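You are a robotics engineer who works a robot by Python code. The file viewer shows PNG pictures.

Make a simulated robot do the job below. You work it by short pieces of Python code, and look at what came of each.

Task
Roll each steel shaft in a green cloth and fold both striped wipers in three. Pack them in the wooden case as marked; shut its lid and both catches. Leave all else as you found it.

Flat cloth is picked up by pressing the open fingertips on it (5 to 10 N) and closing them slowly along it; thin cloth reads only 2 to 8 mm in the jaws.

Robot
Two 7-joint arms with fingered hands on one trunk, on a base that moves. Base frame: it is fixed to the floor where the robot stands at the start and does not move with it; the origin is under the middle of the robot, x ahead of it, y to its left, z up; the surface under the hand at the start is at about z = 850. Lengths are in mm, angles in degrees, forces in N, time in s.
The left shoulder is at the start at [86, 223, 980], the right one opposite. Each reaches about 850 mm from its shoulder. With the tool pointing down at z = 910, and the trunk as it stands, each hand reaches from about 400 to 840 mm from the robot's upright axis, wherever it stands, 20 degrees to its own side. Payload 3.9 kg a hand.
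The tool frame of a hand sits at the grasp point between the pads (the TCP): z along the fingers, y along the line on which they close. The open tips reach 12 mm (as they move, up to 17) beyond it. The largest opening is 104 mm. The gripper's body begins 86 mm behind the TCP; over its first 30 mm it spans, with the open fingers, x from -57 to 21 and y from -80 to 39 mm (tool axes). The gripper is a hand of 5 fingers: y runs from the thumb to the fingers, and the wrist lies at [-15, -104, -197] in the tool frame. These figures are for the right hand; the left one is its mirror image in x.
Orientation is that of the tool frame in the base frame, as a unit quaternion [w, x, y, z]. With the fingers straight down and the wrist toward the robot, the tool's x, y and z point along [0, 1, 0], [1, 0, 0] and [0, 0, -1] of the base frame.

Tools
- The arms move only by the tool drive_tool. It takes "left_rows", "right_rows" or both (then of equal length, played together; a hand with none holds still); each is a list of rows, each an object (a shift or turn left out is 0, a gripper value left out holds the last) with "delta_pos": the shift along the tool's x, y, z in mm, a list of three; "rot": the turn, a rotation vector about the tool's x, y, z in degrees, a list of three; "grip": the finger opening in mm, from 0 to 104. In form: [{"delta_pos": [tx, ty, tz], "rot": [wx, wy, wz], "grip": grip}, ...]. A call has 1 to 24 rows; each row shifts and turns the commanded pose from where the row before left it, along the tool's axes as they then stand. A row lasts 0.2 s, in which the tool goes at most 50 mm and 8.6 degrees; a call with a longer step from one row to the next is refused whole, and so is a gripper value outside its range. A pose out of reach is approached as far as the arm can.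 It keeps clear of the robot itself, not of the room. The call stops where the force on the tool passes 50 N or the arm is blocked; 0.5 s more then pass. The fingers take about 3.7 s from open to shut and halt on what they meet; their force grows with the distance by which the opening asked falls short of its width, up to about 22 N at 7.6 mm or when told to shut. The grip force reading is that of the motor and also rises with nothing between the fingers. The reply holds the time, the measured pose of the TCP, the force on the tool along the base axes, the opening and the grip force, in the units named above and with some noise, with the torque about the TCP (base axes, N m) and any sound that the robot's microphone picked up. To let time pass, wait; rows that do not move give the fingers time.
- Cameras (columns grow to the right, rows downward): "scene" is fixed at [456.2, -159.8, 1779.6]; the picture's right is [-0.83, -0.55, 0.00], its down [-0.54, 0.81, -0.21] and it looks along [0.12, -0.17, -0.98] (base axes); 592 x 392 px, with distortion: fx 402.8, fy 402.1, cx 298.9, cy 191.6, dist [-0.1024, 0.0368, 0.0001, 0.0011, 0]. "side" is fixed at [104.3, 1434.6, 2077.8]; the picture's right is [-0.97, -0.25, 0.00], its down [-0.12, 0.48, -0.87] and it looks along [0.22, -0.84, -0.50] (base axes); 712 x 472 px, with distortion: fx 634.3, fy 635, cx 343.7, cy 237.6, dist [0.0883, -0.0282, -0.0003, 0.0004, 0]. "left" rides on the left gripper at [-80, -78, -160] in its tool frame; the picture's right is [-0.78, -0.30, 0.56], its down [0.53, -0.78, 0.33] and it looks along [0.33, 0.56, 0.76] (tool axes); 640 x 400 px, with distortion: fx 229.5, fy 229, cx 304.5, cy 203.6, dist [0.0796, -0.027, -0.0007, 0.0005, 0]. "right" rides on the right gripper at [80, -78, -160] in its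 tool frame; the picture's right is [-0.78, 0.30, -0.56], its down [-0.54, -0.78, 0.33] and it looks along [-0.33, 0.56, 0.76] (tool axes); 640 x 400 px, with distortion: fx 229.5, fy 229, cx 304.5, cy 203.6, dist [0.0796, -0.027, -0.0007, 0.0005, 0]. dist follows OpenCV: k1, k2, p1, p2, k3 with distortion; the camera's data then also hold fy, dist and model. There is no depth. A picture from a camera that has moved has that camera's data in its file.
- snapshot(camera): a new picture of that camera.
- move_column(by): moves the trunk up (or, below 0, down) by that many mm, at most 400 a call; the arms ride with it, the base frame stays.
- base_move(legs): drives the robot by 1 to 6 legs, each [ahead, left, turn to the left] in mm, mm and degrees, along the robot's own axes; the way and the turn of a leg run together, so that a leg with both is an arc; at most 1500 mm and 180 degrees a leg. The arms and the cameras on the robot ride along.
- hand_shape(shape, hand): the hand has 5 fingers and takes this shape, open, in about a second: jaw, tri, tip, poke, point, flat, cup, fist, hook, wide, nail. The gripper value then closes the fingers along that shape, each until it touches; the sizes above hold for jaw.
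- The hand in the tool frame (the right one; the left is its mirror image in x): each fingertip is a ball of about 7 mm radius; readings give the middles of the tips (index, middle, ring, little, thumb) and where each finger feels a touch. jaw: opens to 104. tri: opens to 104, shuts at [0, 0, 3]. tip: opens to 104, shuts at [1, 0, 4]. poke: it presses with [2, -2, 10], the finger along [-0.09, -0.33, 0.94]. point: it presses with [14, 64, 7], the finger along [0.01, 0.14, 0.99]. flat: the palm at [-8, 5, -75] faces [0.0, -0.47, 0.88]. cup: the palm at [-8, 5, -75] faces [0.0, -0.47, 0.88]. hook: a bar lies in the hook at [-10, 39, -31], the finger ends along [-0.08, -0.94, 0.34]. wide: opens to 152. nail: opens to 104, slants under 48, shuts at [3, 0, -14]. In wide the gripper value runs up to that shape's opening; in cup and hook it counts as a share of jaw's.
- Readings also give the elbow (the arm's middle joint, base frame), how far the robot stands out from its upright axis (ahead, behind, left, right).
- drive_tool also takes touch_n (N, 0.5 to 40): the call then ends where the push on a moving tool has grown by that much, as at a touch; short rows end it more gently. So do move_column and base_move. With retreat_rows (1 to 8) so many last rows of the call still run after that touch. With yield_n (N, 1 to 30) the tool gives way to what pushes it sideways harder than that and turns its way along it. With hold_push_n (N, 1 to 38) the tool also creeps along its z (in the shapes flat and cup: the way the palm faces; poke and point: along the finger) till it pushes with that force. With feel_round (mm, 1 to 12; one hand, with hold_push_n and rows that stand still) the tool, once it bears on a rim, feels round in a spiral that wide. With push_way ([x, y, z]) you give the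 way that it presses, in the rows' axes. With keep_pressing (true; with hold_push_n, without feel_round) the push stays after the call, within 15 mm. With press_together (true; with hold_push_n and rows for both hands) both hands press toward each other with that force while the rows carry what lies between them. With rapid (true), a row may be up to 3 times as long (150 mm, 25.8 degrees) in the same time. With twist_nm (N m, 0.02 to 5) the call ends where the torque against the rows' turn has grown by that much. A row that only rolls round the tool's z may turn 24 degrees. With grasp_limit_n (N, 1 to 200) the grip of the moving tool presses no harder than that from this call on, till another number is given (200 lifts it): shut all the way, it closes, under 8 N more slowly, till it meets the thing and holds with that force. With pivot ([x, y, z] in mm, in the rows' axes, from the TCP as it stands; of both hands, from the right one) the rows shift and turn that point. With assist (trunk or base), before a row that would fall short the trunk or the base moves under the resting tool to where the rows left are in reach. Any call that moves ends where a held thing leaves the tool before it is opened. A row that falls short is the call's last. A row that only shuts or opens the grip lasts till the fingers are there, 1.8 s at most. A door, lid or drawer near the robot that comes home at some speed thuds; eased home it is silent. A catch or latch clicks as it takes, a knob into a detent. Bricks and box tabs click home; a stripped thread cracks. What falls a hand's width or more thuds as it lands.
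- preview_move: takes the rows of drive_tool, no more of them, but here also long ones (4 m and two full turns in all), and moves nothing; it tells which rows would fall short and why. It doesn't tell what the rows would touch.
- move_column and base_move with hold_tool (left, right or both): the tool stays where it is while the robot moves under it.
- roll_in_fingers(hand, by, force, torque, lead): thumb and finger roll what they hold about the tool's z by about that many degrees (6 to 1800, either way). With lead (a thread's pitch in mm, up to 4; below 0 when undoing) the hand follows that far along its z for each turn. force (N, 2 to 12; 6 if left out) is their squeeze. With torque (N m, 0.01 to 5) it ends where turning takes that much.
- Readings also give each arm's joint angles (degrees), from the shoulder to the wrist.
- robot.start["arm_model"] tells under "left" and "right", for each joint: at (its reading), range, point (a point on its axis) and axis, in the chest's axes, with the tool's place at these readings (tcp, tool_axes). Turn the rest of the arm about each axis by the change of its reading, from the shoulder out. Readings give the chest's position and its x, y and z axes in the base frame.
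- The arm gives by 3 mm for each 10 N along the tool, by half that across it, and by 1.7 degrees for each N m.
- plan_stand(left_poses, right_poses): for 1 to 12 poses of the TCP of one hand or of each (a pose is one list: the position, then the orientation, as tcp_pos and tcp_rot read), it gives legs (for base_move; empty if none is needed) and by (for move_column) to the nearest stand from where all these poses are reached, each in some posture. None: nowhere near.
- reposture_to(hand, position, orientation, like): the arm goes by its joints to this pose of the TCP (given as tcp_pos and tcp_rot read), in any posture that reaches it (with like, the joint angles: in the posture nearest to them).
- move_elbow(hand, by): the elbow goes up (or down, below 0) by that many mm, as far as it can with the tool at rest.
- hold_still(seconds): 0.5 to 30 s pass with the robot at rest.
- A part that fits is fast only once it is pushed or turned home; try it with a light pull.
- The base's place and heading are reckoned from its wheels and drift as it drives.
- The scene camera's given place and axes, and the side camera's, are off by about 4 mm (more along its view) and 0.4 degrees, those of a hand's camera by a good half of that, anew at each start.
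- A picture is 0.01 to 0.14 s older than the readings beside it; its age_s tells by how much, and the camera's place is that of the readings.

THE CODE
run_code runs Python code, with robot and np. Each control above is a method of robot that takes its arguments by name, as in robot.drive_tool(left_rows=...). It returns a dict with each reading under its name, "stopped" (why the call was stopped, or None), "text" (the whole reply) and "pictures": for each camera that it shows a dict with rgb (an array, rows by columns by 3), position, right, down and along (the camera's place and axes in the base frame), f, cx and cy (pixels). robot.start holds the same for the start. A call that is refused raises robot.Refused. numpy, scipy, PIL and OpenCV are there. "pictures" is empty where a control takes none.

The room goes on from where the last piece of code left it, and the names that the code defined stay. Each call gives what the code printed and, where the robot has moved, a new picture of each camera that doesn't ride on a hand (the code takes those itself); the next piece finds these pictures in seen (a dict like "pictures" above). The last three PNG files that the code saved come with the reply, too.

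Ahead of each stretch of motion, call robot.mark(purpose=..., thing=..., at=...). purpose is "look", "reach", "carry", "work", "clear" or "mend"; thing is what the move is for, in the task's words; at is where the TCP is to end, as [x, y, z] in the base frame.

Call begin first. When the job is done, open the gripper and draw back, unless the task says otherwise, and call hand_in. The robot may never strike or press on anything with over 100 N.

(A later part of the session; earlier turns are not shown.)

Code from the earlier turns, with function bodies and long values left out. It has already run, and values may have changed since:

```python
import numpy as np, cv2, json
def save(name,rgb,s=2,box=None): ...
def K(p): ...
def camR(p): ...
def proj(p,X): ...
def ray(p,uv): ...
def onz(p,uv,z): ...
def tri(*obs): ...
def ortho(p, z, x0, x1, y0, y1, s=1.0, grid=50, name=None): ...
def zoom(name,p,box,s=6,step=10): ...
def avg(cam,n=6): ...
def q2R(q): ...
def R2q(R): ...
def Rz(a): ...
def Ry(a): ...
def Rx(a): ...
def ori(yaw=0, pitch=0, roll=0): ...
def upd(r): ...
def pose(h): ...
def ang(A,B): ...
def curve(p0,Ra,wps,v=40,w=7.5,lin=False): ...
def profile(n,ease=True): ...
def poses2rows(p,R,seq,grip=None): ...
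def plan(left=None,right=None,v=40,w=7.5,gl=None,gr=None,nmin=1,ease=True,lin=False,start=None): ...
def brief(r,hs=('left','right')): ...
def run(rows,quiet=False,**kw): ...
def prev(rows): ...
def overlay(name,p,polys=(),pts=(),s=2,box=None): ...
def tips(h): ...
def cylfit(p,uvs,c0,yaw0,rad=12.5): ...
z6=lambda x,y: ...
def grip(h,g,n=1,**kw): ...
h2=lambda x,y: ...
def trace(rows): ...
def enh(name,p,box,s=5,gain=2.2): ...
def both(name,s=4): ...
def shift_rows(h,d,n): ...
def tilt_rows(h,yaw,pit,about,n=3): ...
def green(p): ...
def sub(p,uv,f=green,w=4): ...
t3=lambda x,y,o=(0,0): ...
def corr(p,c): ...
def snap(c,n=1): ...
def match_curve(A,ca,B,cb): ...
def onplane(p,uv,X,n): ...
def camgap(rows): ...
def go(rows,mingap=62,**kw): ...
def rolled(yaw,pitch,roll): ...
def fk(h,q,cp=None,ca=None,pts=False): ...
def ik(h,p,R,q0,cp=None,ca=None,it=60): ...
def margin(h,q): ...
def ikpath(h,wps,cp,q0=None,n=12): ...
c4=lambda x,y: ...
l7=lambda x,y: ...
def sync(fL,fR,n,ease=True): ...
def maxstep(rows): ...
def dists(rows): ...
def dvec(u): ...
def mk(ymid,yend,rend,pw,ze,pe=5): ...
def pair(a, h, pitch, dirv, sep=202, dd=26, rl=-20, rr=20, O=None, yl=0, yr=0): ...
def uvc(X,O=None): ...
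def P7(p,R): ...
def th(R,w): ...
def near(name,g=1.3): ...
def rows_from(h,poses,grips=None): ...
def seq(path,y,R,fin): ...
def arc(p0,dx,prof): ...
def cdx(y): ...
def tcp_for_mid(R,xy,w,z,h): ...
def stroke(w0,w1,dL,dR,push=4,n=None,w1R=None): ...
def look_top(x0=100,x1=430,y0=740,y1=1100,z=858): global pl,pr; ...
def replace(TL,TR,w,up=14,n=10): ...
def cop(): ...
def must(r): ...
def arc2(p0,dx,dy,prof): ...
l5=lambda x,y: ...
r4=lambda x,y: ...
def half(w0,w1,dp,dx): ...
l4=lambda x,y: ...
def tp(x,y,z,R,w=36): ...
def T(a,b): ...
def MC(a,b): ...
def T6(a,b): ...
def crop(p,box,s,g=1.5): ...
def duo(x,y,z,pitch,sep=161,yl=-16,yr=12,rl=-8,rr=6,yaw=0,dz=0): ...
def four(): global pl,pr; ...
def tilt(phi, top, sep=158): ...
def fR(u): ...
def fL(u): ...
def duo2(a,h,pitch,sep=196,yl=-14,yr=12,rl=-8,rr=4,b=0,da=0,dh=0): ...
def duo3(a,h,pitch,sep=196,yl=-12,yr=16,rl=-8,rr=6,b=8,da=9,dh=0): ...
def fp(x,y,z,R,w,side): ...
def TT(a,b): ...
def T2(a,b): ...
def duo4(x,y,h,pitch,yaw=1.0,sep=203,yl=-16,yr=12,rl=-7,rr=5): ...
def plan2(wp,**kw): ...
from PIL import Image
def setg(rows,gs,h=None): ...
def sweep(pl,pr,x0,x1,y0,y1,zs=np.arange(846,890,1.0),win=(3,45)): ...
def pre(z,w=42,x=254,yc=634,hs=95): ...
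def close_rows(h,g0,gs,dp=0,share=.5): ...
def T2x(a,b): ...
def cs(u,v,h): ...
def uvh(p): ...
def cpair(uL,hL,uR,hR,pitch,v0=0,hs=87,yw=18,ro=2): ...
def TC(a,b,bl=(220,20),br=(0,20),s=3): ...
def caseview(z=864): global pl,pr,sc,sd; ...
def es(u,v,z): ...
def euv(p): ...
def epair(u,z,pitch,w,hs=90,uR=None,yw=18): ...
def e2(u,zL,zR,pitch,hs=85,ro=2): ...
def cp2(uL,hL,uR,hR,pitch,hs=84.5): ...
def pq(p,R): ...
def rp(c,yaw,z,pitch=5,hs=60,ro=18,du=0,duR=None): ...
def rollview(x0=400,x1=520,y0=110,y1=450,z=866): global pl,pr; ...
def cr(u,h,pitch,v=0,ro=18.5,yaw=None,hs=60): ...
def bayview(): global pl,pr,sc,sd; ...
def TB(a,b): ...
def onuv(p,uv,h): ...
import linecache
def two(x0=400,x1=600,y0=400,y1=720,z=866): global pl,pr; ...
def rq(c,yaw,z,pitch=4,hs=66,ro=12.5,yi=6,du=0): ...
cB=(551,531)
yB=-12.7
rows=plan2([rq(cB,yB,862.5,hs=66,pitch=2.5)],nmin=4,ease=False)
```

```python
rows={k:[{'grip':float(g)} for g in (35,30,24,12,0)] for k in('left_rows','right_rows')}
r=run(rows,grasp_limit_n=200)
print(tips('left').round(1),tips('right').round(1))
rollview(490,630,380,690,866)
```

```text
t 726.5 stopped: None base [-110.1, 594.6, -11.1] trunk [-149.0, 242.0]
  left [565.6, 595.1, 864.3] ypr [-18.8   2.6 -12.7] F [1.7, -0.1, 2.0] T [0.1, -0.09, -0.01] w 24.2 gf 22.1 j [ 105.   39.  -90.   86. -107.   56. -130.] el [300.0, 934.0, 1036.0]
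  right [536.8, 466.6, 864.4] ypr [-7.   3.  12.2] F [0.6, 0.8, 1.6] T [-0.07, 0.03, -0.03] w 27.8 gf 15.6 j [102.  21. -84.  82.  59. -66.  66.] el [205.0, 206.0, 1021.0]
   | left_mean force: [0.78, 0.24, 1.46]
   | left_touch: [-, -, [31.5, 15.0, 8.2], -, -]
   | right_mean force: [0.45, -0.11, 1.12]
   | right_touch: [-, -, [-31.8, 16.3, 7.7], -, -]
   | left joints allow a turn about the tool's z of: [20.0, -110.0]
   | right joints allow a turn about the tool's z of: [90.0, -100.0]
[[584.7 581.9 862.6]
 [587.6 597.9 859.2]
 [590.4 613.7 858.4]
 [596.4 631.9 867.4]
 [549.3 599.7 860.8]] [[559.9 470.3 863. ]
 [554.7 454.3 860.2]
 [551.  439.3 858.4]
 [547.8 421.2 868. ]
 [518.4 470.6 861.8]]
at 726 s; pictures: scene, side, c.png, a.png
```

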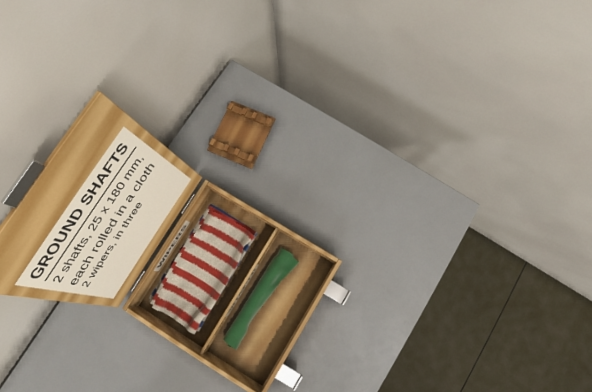

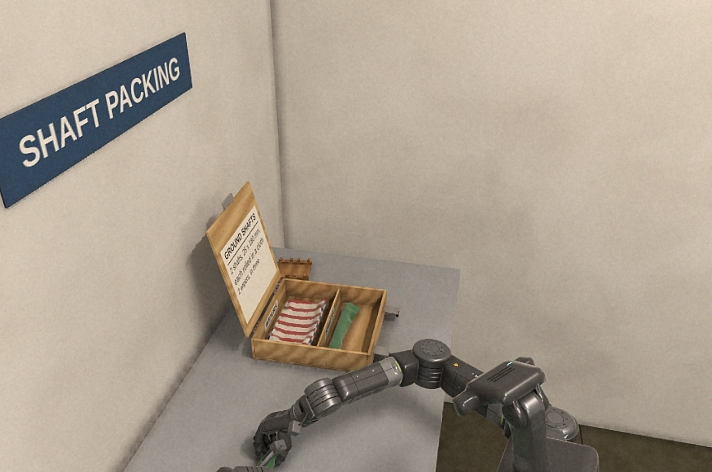

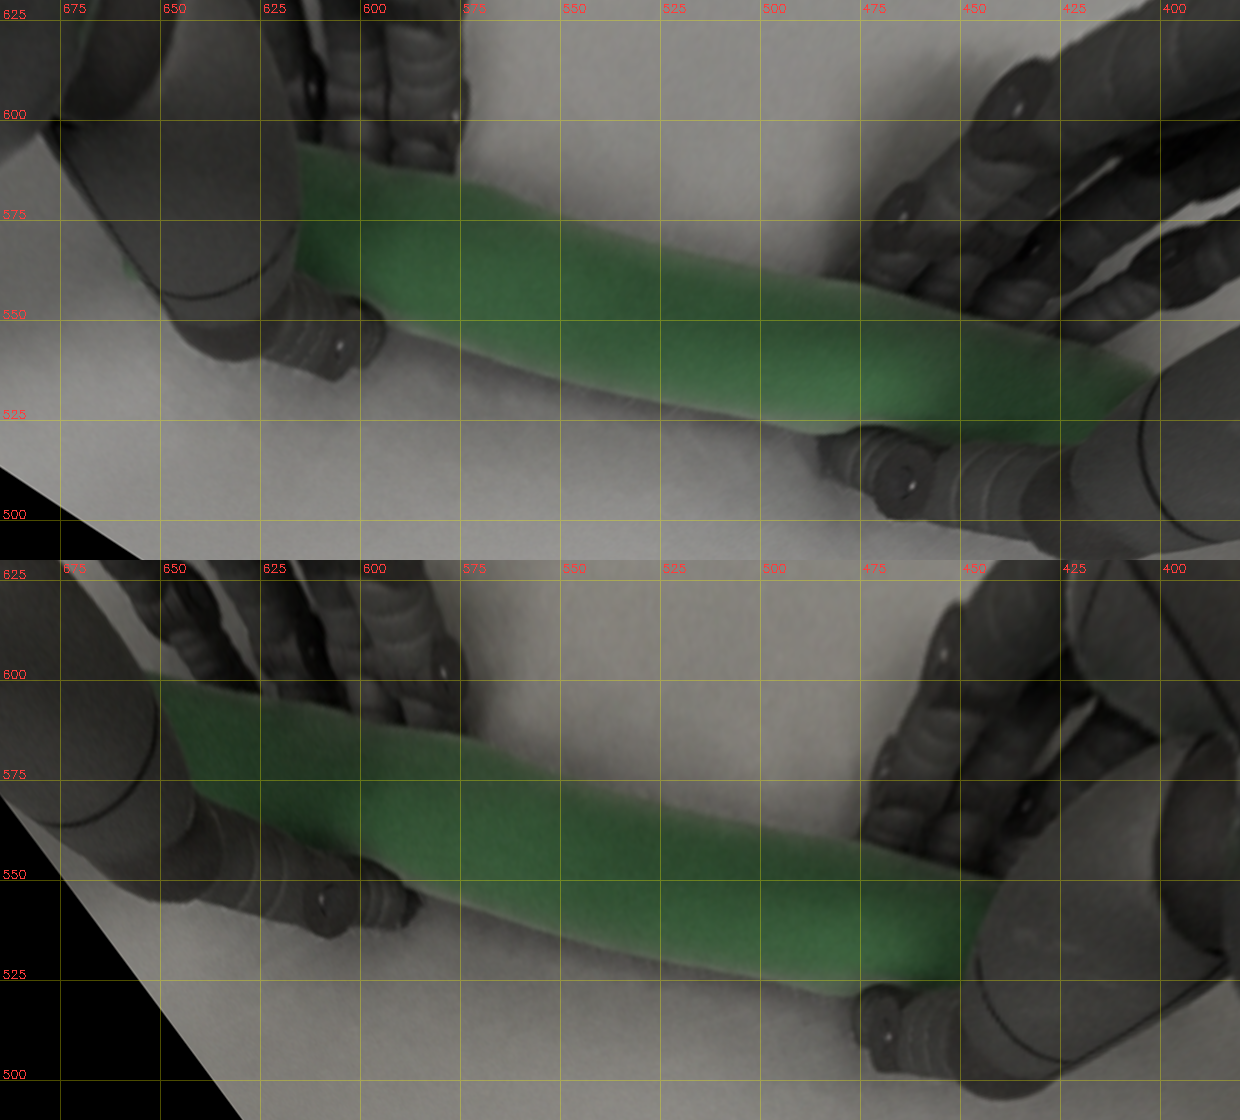

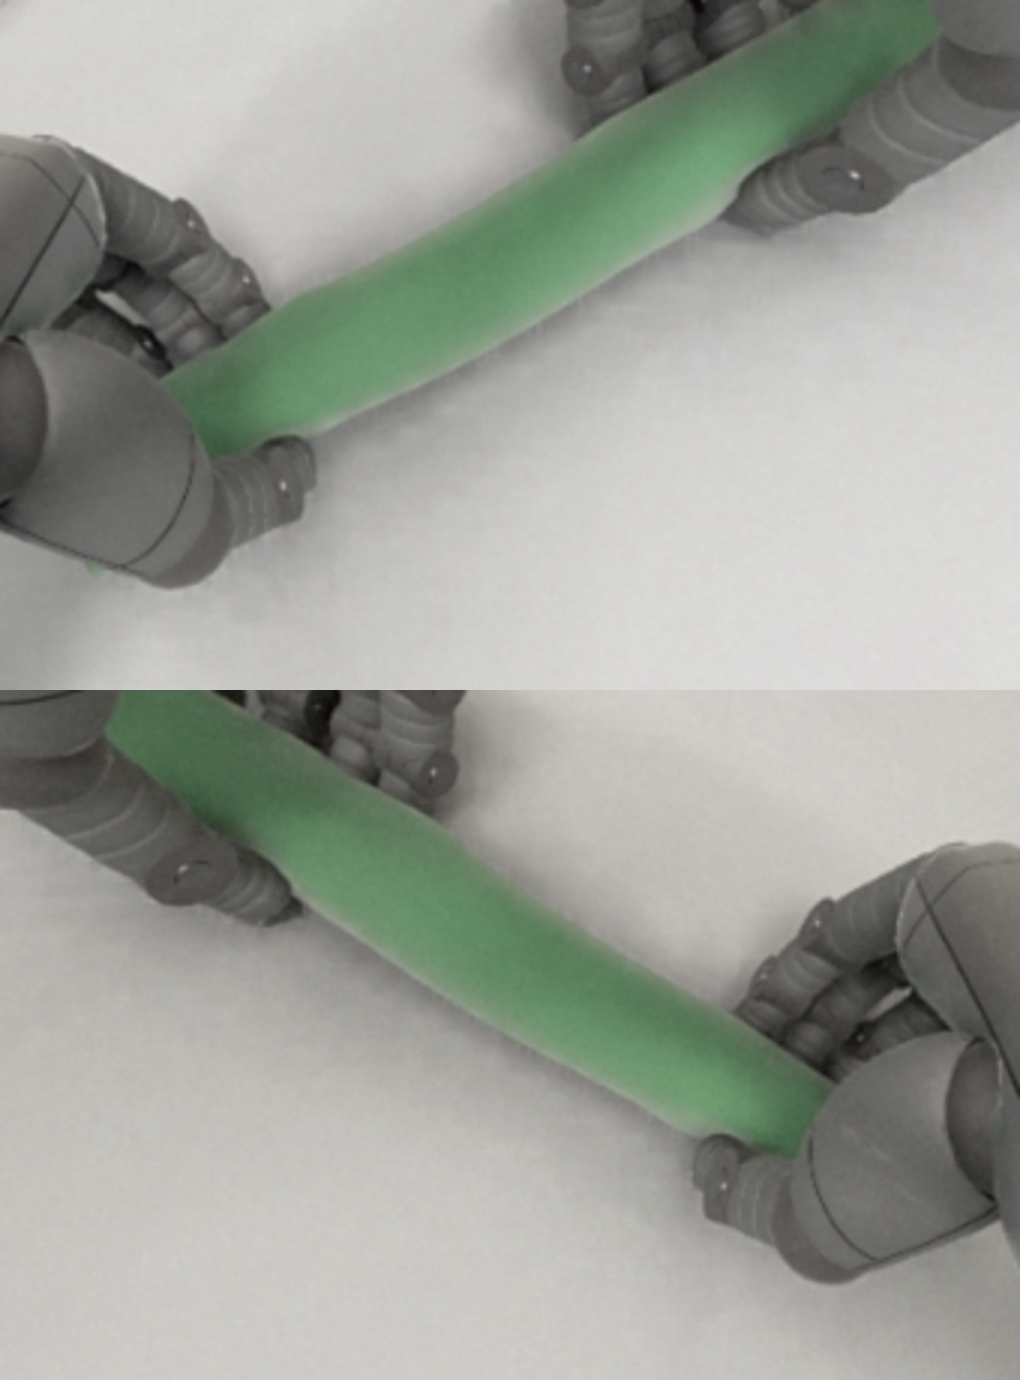

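```python
robot.mark(purpose='carry',thing='steel shaft rolled in green cloth',at=[537,467,878])
rows=plan2([rq(cB,yB,878,hs=66,pitch=2.7)],v=4,nmin=5)
for k in rows: rows[k]=[{},{}]+rows[k]+[{},{},{}]
r=go(rows)
print(tips('left').round(1),tips('right').round(1))
rollview(490,630,380,690,878)
```

```text
t 729.0 stopped: None base [-110.2, 594.6, -11.1] trunk [-149.0, 242.0]
  left [565.2, 596.1, 877.6] ypr [-18.7   2.8 -12.5] F [0.7, 0.0, -3.3] T [-0.01, -0.02, 0.1] w 18.6 gf 22.6 j [ 106.   39.  -89.   87. -107.   57. -130.] el [299.0, 935.0, 1042.0]
  right [536.5, 466.5, 877.3] ypr [-6.6  2.6 12.9] F [-0.4, -0.3, -3.7] T [0.0, 0.08, 0.01] w 20.0 gf 17.8 j [102.  21. -83.  82.  61. -66.  65.] el [205.0, 205.0, 1026.0]
   | left_mean force: [0.37, -0.26, -3.14]
   | left_touch: [[-7.2, 15.3, 2.4], -, -, -, [-1.3, -9.4, 0.3]]
   | right_mean force: [0.0, 0.16, -3.57]
   | left joints allow a turn about the tool's z of: [20.0, -110.0]
   | right joints allow a turn about the tool's z of: [90.0, -100.0]
[[583.1 582.1 874.8]
 [585.9 599.3 871.6]
 [585.  618.  871.5]
 [591.9 634.  881.1]
 [550.  599.4 874.1]] [[557.2 470.  875.7]
 [554.7 453.8 871.5]
 [549.2 437.9 870.2]
 [546.2 420.7 880.2]
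 [516.6 471.1 873. ]]
at 729 s; pictures: scene, side, c.png, a.png
```

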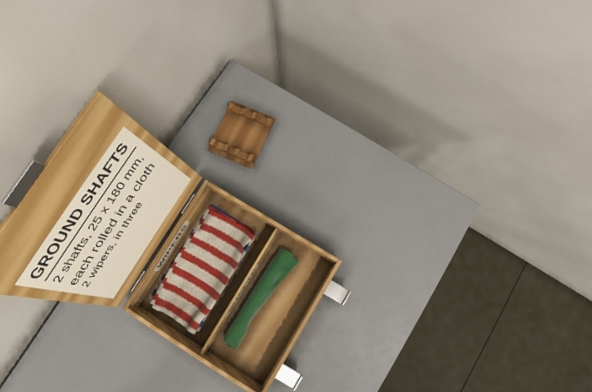

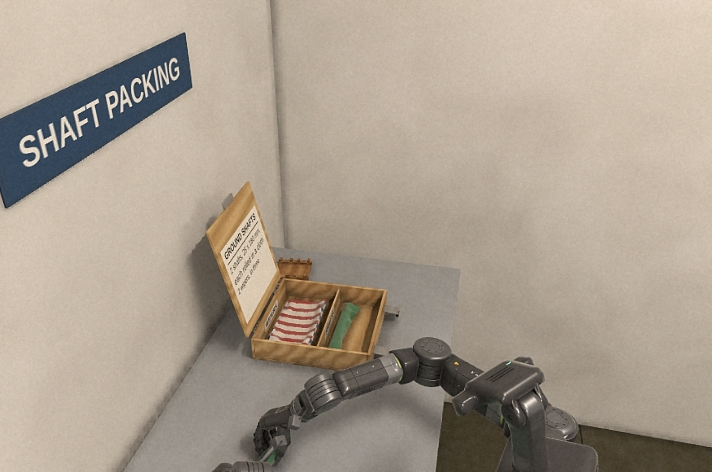

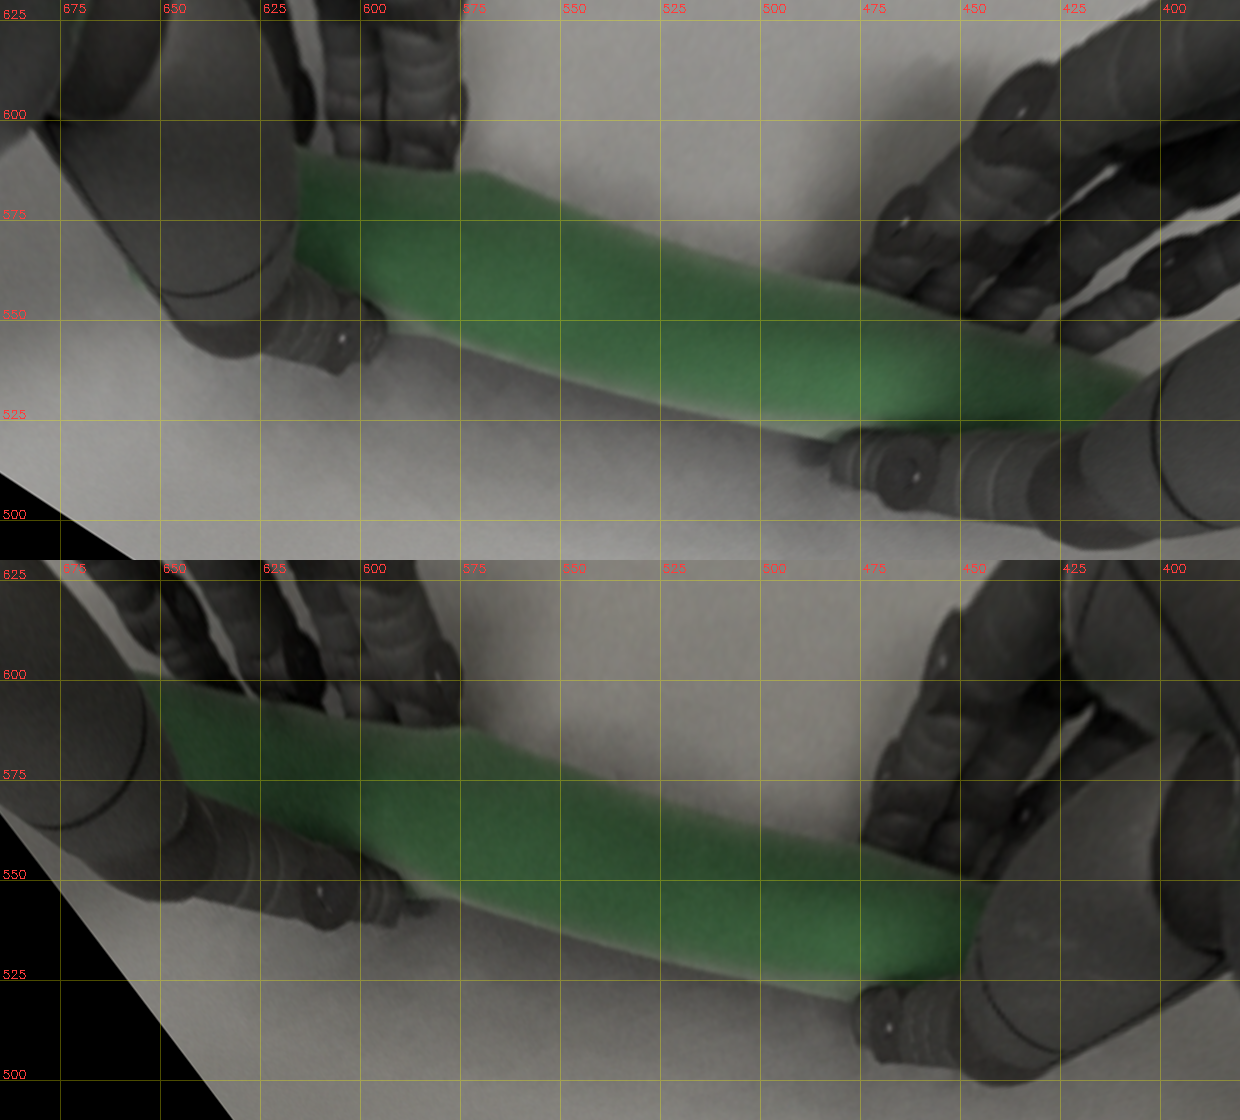

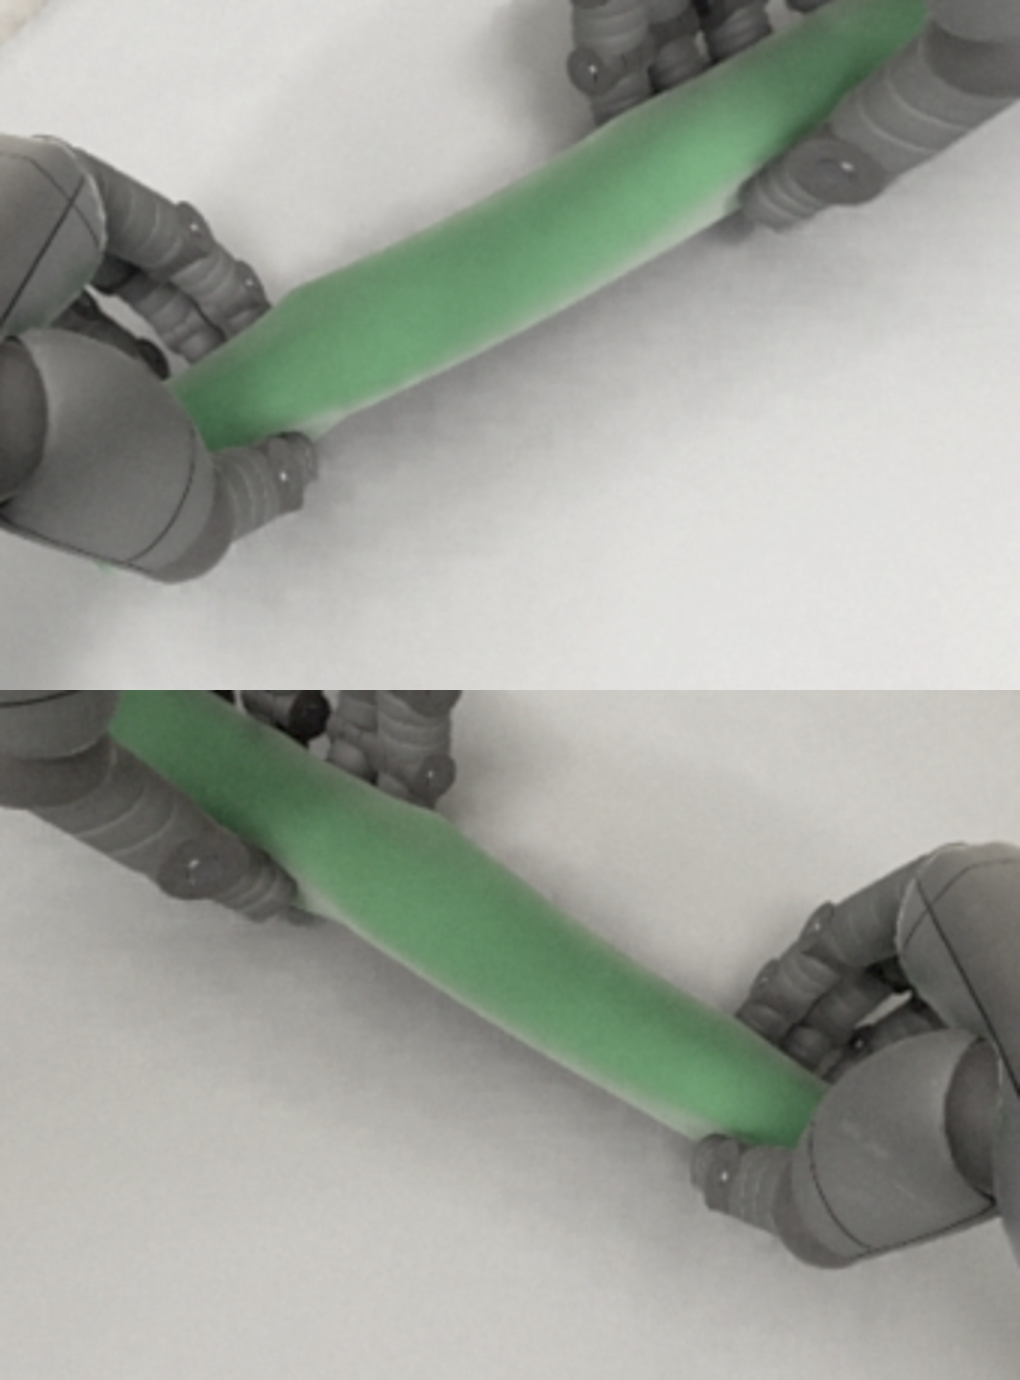

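```python
robot.mark(purpose='carry',thing='steel shaft rolled in green cloth',at=[430,425,985])
B=np.array([-110.2,594.6,0]); c2=B+Rz(-11.1)@np.array([560,5,0])
rows=plan2([rq(cB,yB,915,pitch=2.7),rq(((cB[0]+c2[0])/2,(cB[1]+c2[1])/2),-12,970,pitch=3),rq(c2[:2],-11.1,985,pitch=3)],v=18,w=3)
print(len(rows['left_rows']),camgap(rows))
r=must(go(rows))
pl=snap('left',2); pr=snap('right',2); sd=snap('side',3)
Image.fromarray(np.vstack([crop(pl,(220,110,560,340),3,1.3),crop(pr,(50,110,390,340),3,1.3)])).save('a.png')
Image.fromarray(crop(sd,(250,340,400,472),6,1.3)).save('b.png')
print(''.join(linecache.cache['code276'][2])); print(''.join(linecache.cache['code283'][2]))
```

```text
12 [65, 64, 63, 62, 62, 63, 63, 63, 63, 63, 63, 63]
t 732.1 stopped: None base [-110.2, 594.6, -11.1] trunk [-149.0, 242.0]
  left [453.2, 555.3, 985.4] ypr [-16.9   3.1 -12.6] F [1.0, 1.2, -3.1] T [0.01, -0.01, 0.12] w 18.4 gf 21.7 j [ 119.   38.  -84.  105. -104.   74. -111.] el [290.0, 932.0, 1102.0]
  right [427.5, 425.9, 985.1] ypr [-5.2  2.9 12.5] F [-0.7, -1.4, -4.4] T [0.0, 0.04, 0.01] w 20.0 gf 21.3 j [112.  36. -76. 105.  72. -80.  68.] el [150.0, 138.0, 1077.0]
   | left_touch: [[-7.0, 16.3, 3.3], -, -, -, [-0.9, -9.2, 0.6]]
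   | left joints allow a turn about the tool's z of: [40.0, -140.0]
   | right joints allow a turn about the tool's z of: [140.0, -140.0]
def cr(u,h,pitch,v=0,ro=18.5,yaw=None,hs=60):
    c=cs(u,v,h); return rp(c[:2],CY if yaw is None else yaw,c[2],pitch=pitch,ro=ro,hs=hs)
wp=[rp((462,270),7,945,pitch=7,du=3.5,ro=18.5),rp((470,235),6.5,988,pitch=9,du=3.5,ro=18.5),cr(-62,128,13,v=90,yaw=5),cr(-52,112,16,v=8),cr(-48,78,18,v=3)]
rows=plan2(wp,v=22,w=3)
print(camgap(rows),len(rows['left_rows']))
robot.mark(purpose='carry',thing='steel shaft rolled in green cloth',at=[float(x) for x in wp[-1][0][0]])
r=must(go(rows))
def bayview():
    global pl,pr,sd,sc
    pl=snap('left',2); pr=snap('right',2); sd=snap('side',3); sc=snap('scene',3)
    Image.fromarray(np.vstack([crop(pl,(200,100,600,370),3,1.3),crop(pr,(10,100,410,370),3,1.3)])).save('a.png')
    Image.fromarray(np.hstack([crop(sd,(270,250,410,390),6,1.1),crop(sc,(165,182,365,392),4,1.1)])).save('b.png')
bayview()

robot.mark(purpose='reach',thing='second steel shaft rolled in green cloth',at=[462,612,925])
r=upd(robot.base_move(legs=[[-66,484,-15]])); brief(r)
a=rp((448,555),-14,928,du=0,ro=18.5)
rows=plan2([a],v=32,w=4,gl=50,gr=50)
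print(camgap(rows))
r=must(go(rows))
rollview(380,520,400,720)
at 732 s; pictures: scene, side, a.png, b.png
```

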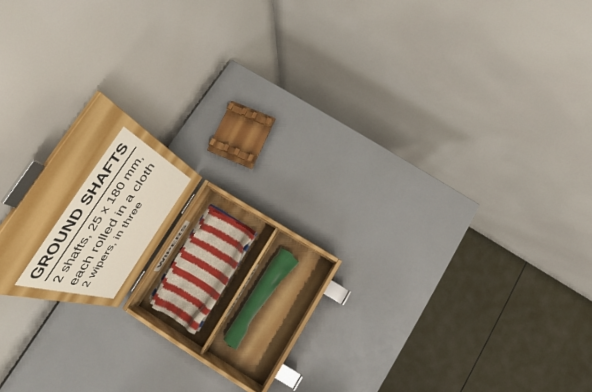

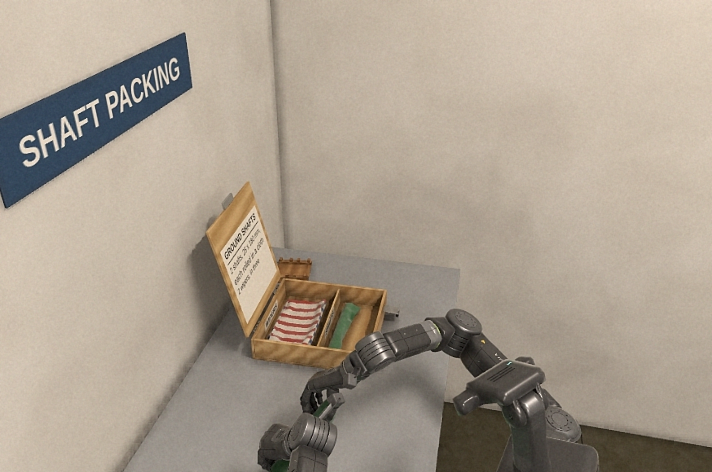

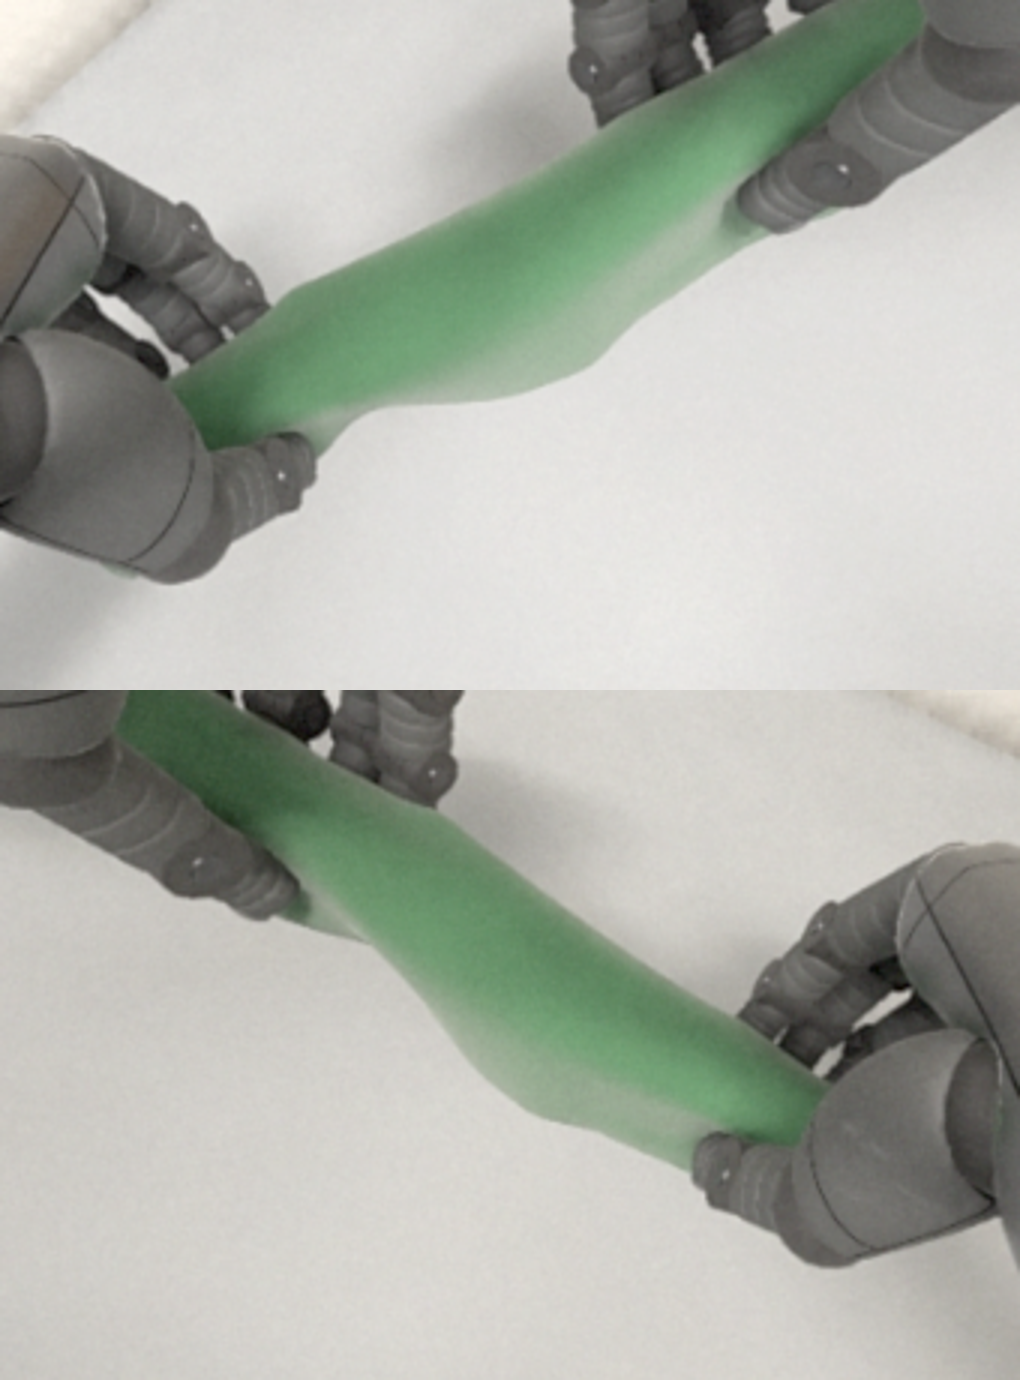

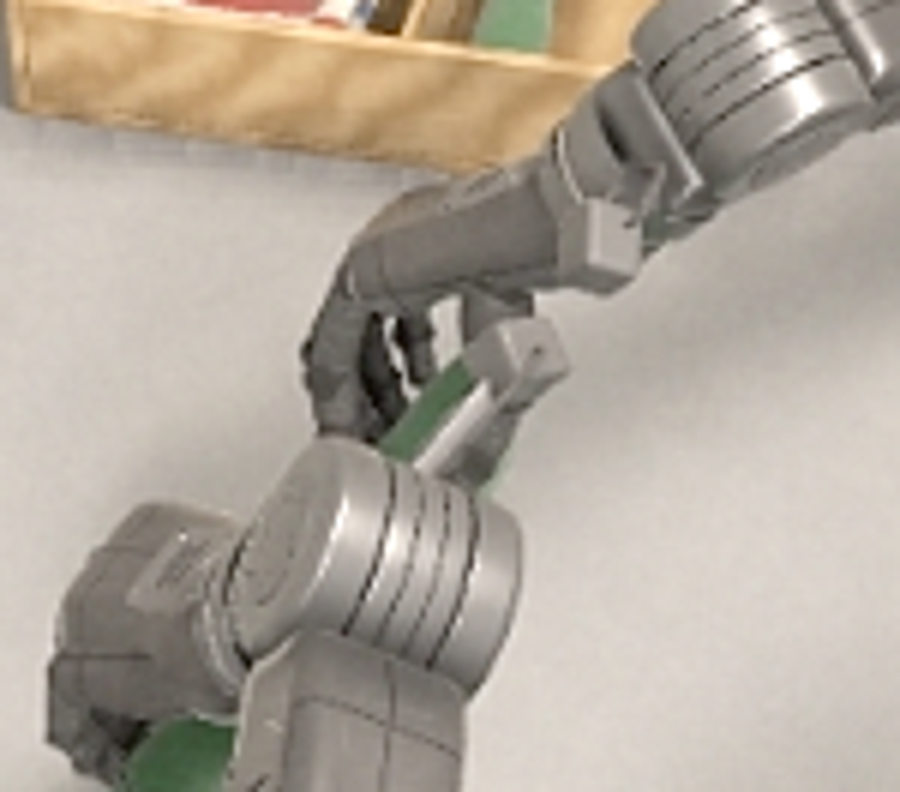

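```python
robot.mark(purpose='carry',thing='steel shaft rolled in green cloth',at=[490,-116,985])
tg=np.array([-72,-90.]); d=Rz(3.55)[:2,:2]@(tg-np.array([-110.2,594.6])); print(d)
r=upd(robot.base_move(legs=[[float(d[0]),float(d[1]),15.1]])); brief(r)
bayview(); print(uvh(pose('left')[0]),uvh(pose('right')[0]))
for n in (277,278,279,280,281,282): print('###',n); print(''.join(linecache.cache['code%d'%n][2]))
```

```text
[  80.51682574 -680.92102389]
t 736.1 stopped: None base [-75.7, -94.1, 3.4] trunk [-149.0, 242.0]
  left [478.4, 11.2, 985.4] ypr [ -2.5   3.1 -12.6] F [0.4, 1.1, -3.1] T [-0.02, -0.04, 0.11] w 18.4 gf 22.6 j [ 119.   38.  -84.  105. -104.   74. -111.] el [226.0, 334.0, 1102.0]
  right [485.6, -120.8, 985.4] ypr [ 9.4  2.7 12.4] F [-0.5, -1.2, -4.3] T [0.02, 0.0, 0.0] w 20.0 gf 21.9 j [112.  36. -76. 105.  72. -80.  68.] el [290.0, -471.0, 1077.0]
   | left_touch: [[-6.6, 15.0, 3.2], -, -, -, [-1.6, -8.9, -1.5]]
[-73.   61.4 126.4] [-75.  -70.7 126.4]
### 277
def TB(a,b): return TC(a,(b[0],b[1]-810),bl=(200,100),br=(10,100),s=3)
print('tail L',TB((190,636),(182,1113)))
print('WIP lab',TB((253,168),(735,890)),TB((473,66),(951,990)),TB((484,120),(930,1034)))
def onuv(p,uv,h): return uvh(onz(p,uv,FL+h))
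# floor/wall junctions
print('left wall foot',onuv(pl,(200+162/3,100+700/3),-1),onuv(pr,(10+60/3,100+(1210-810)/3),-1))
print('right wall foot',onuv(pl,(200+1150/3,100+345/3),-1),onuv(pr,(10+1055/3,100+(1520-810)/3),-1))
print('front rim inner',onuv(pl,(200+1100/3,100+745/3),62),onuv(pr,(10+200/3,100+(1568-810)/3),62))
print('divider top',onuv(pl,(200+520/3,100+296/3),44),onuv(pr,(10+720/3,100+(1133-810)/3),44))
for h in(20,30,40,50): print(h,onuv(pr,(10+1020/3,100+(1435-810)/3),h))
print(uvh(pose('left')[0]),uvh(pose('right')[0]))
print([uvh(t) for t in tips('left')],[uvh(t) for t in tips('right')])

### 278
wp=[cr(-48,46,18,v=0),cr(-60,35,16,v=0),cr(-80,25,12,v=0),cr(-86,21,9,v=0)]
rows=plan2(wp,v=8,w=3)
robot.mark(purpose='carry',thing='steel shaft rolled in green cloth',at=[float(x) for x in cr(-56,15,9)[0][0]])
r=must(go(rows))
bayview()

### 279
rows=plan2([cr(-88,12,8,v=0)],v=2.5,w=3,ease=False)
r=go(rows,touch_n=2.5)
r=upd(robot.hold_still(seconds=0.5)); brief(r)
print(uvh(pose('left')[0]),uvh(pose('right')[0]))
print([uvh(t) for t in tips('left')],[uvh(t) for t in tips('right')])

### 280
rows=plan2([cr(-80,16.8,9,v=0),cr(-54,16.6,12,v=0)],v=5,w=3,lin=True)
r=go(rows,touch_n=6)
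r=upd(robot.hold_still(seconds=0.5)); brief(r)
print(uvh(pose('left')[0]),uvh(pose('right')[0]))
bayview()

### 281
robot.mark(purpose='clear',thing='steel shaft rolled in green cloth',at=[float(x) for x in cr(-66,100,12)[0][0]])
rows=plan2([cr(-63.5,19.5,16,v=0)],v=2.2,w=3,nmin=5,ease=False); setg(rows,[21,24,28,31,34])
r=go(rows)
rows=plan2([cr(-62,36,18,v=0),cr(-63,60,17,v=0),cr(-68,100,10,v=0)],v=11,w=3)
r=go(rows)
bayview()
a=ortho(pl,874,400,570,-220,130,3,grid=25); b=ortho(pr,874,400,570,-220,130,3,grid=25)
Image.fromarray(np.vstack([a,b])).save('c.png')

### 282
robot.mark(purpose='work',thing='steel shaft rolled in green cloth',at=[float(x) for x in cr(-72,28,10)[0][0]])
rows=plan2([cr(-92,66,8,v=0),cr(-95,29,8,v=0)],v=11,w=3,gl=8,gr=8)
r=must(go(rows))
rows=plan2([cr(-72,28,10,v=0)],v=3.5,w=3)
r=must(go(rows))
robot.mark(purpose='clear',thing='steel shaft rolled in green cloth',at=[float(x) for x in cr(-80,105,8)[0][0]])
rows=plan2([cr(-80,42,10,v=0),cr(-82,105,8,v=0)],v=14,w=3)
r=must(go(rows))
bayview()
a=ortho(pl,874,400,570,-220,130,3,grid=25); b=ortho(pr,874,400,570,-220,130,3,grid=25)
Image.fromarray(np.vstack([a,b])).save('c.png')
at 736 s; pictures: scene, side, a.png, b.png
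```

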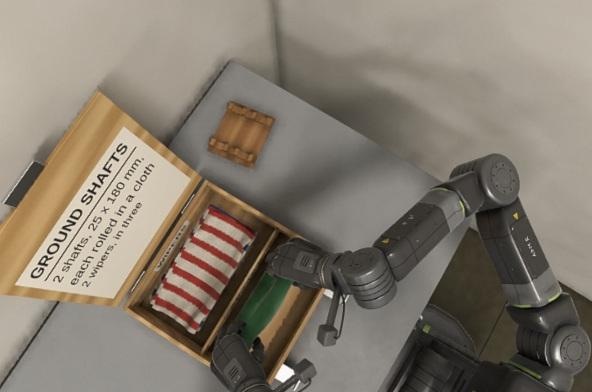

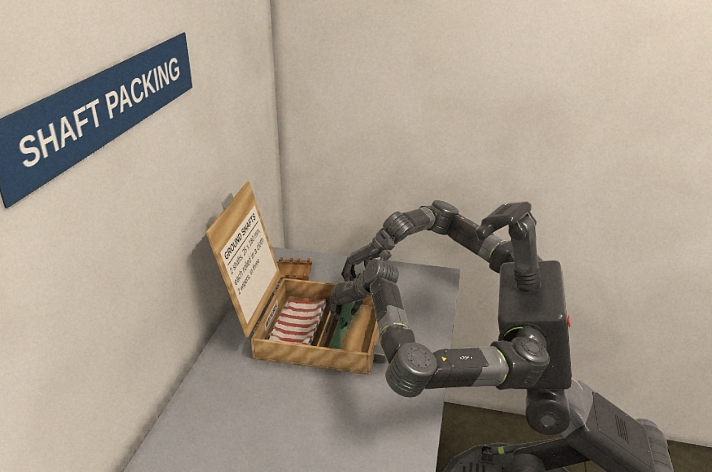

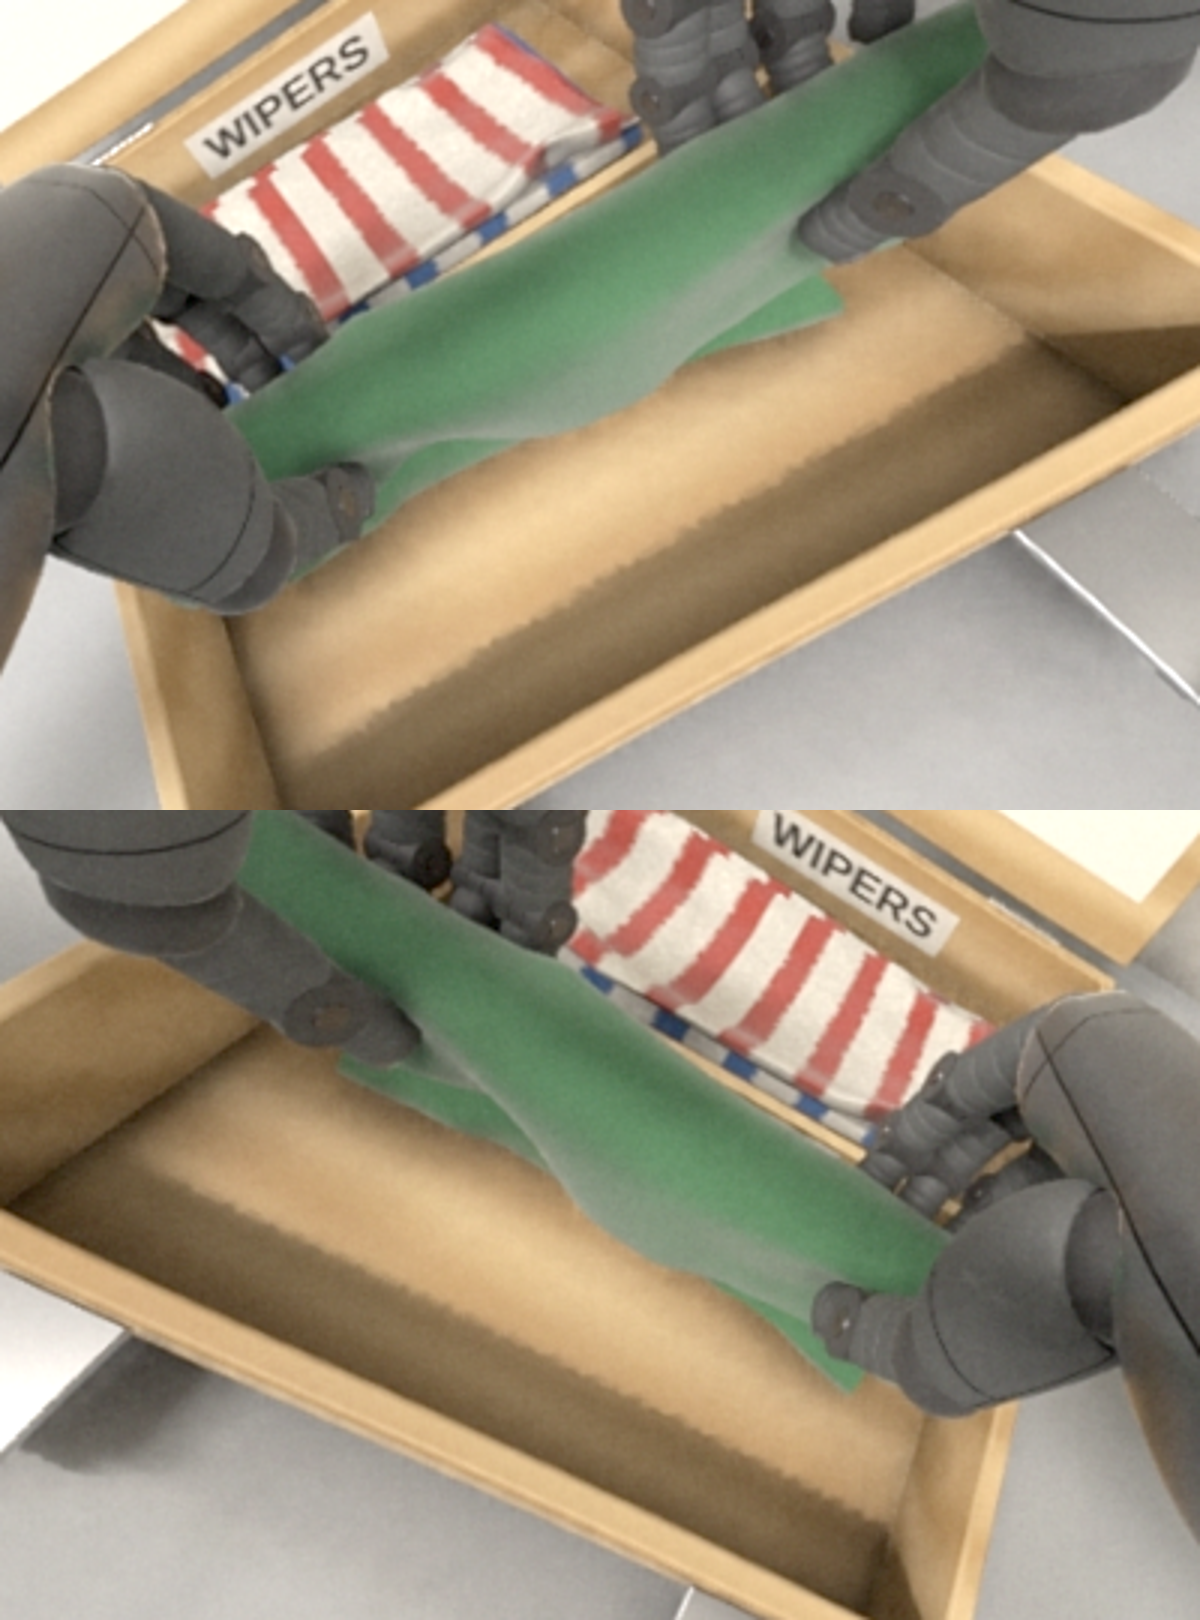

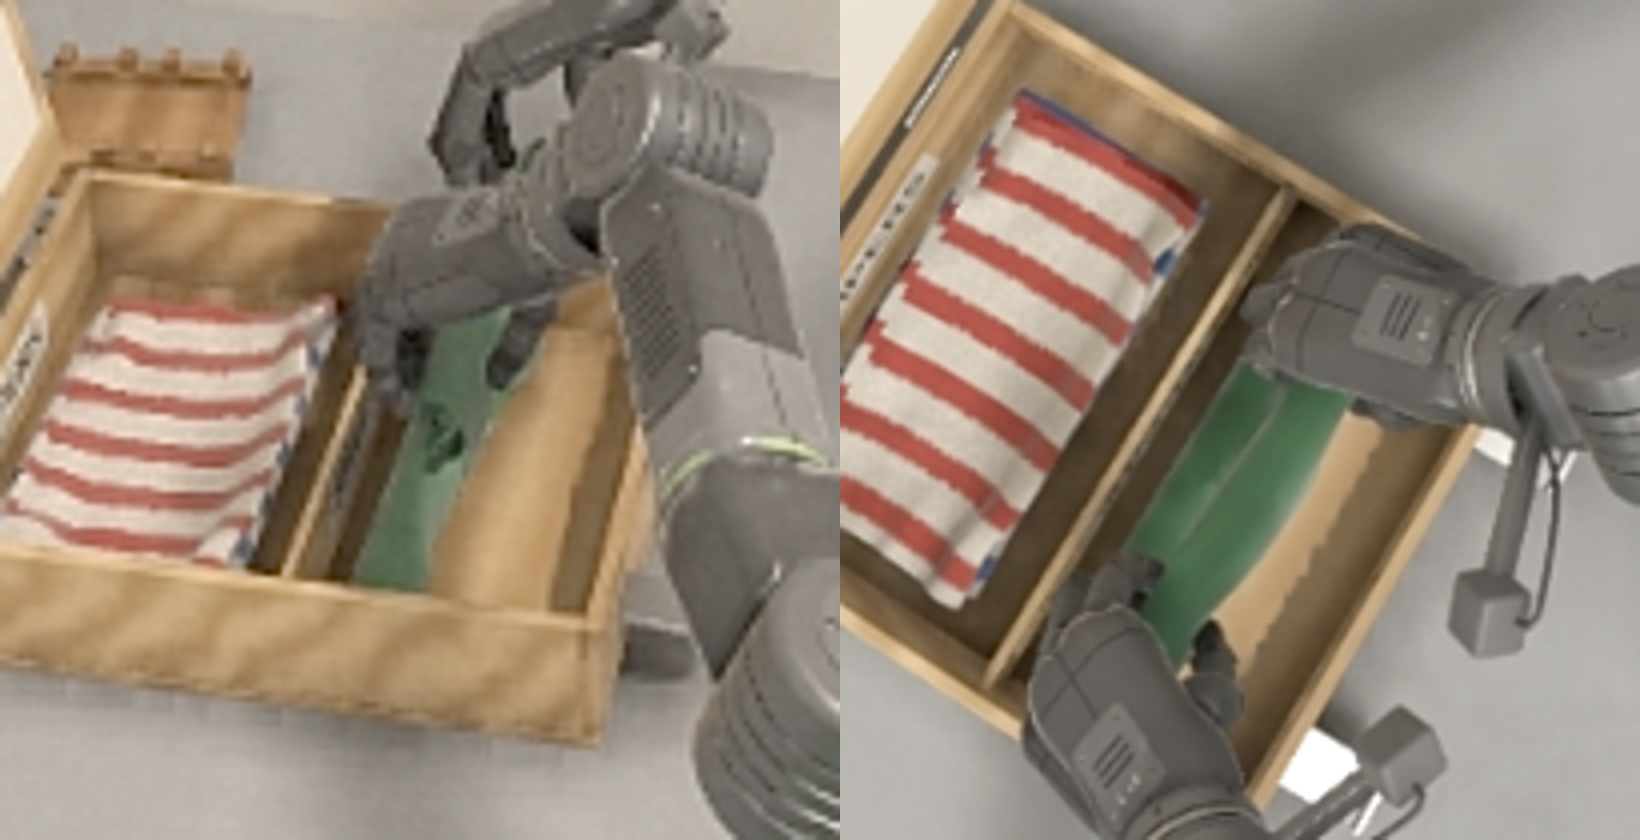

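```python
def L(a): return (200+a[0]/3,100+a[1]/3)
def Rr(b): return (10+b[0]/3,100+(b[1]-810)/3)
print('WIP lab',TB((188,140),(765,815)),TB((375,12),(957,914)),TB((388,55),(940,955)))
print('left wall foot',onuv(pl,L((240,680)),-1),onuv(pl,L((270,790)),-1),onuv(pr,Rr((30,1190)),-1),onuv(pr,Rr((250,1040)),-1))
print('right wall foot',onuv(pl,L((920,255)),-1),onuv(pl,L((1110,392)),-1),onuv(pr,Rr((915,1440)),-1),onuv(pr,Rr((880,1590)),-1))
print('front rim inner',onuv(pl,L((420,808)),62),onuv(pl,L((800,588)),62),onuv(pl,L((1195,358)),62),onuv(pr,Rr((5,1211)),62),onuv(pr,Rr((450,1413)),62),onuv(pr,Rr((850,1595)),62))
print('front rim outer',onuv(pl,L((510,808)),62),onuv(pl,L((1195,410)),62),onuv(pr,Rr((5,1262)),62),onuv(pr,Rr((700,1587)),62))
print('left rim in/out',onuv(pl,L((185,800)),62),onuv(pl,L((160,800)),62),'right',onuv(pl,L((1100,202)),62),onuv(pl,L((1120,187)),62))
print('divider top back edge',onuv(pl,L((450,275)),46),onuv(pl,L((645,142)),46),onuv(pr,Rr((670,1043)),46),onuv(pr,Rr((860,1148)),46))
print('roll A corner',TB((843,312),(853,1391)))
print('tail mid',TB((655,392),(600,1222)))
Image.fromarray(np.vstack([ortho(pl,921,360,580,-230,140,2.5,grid=25),ortho(pr,921,360,580,-230,140,2.5,grid=25)])).save('c.png')
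```

```text
WIP lab (array([195. ,  76.6,  34. ]), np.float64(5.3)) (array([173.9, -51.3,  57.8]), np.float64(1.5)) (array([211.8, -58.5,  -1.7]), np.float64(0.8))
left wall foot [-82.4 164.2  -1. ] [-121.9  164.9   -1. ] [-138.5  157.4   -1. ] [-62.9 157.4  -1. ]
right wall foot [ -69.5 -151.4   -1. ] [-136.3 -150.2   -1. ] [ -74.7 -152.1   -1. ] [-128.7 -157.3   -1. ]
front rim inner [-152.3   95.2   62. ] [-149.1  -22.2   62. ] [-144.5 -131.    62. ] [-150.6  115.7   62. ] [-147.     1.2   62. ] [-141.4 -123.4   62. ]
front rim outer [-161.4   72.6   62. ] [-153.8 -120.2   62. ] [-159.7  105.6   62. ] [-156.   -81.6   62. ]
left rim in/out [-121.8  163.6   62. ] [-118.3  172.    62. ] right [-101.4 -153.9   62. ] [-100.5 -160.6   62. ]
divider top back edge [ 3.8 -0.9 46. ] [  9.3 -96.2  46. ] [ 4.6 26.6 46. ] [  9.  -66.4  46. ]
roll A corner (array([ -71.2, -117.9,   -2.6]), np.float64(1.9))
tail mid (array([-109.8,  -10.2,  135. ]), np.float64(1.4))
at 736 s; pictures: c.png
```

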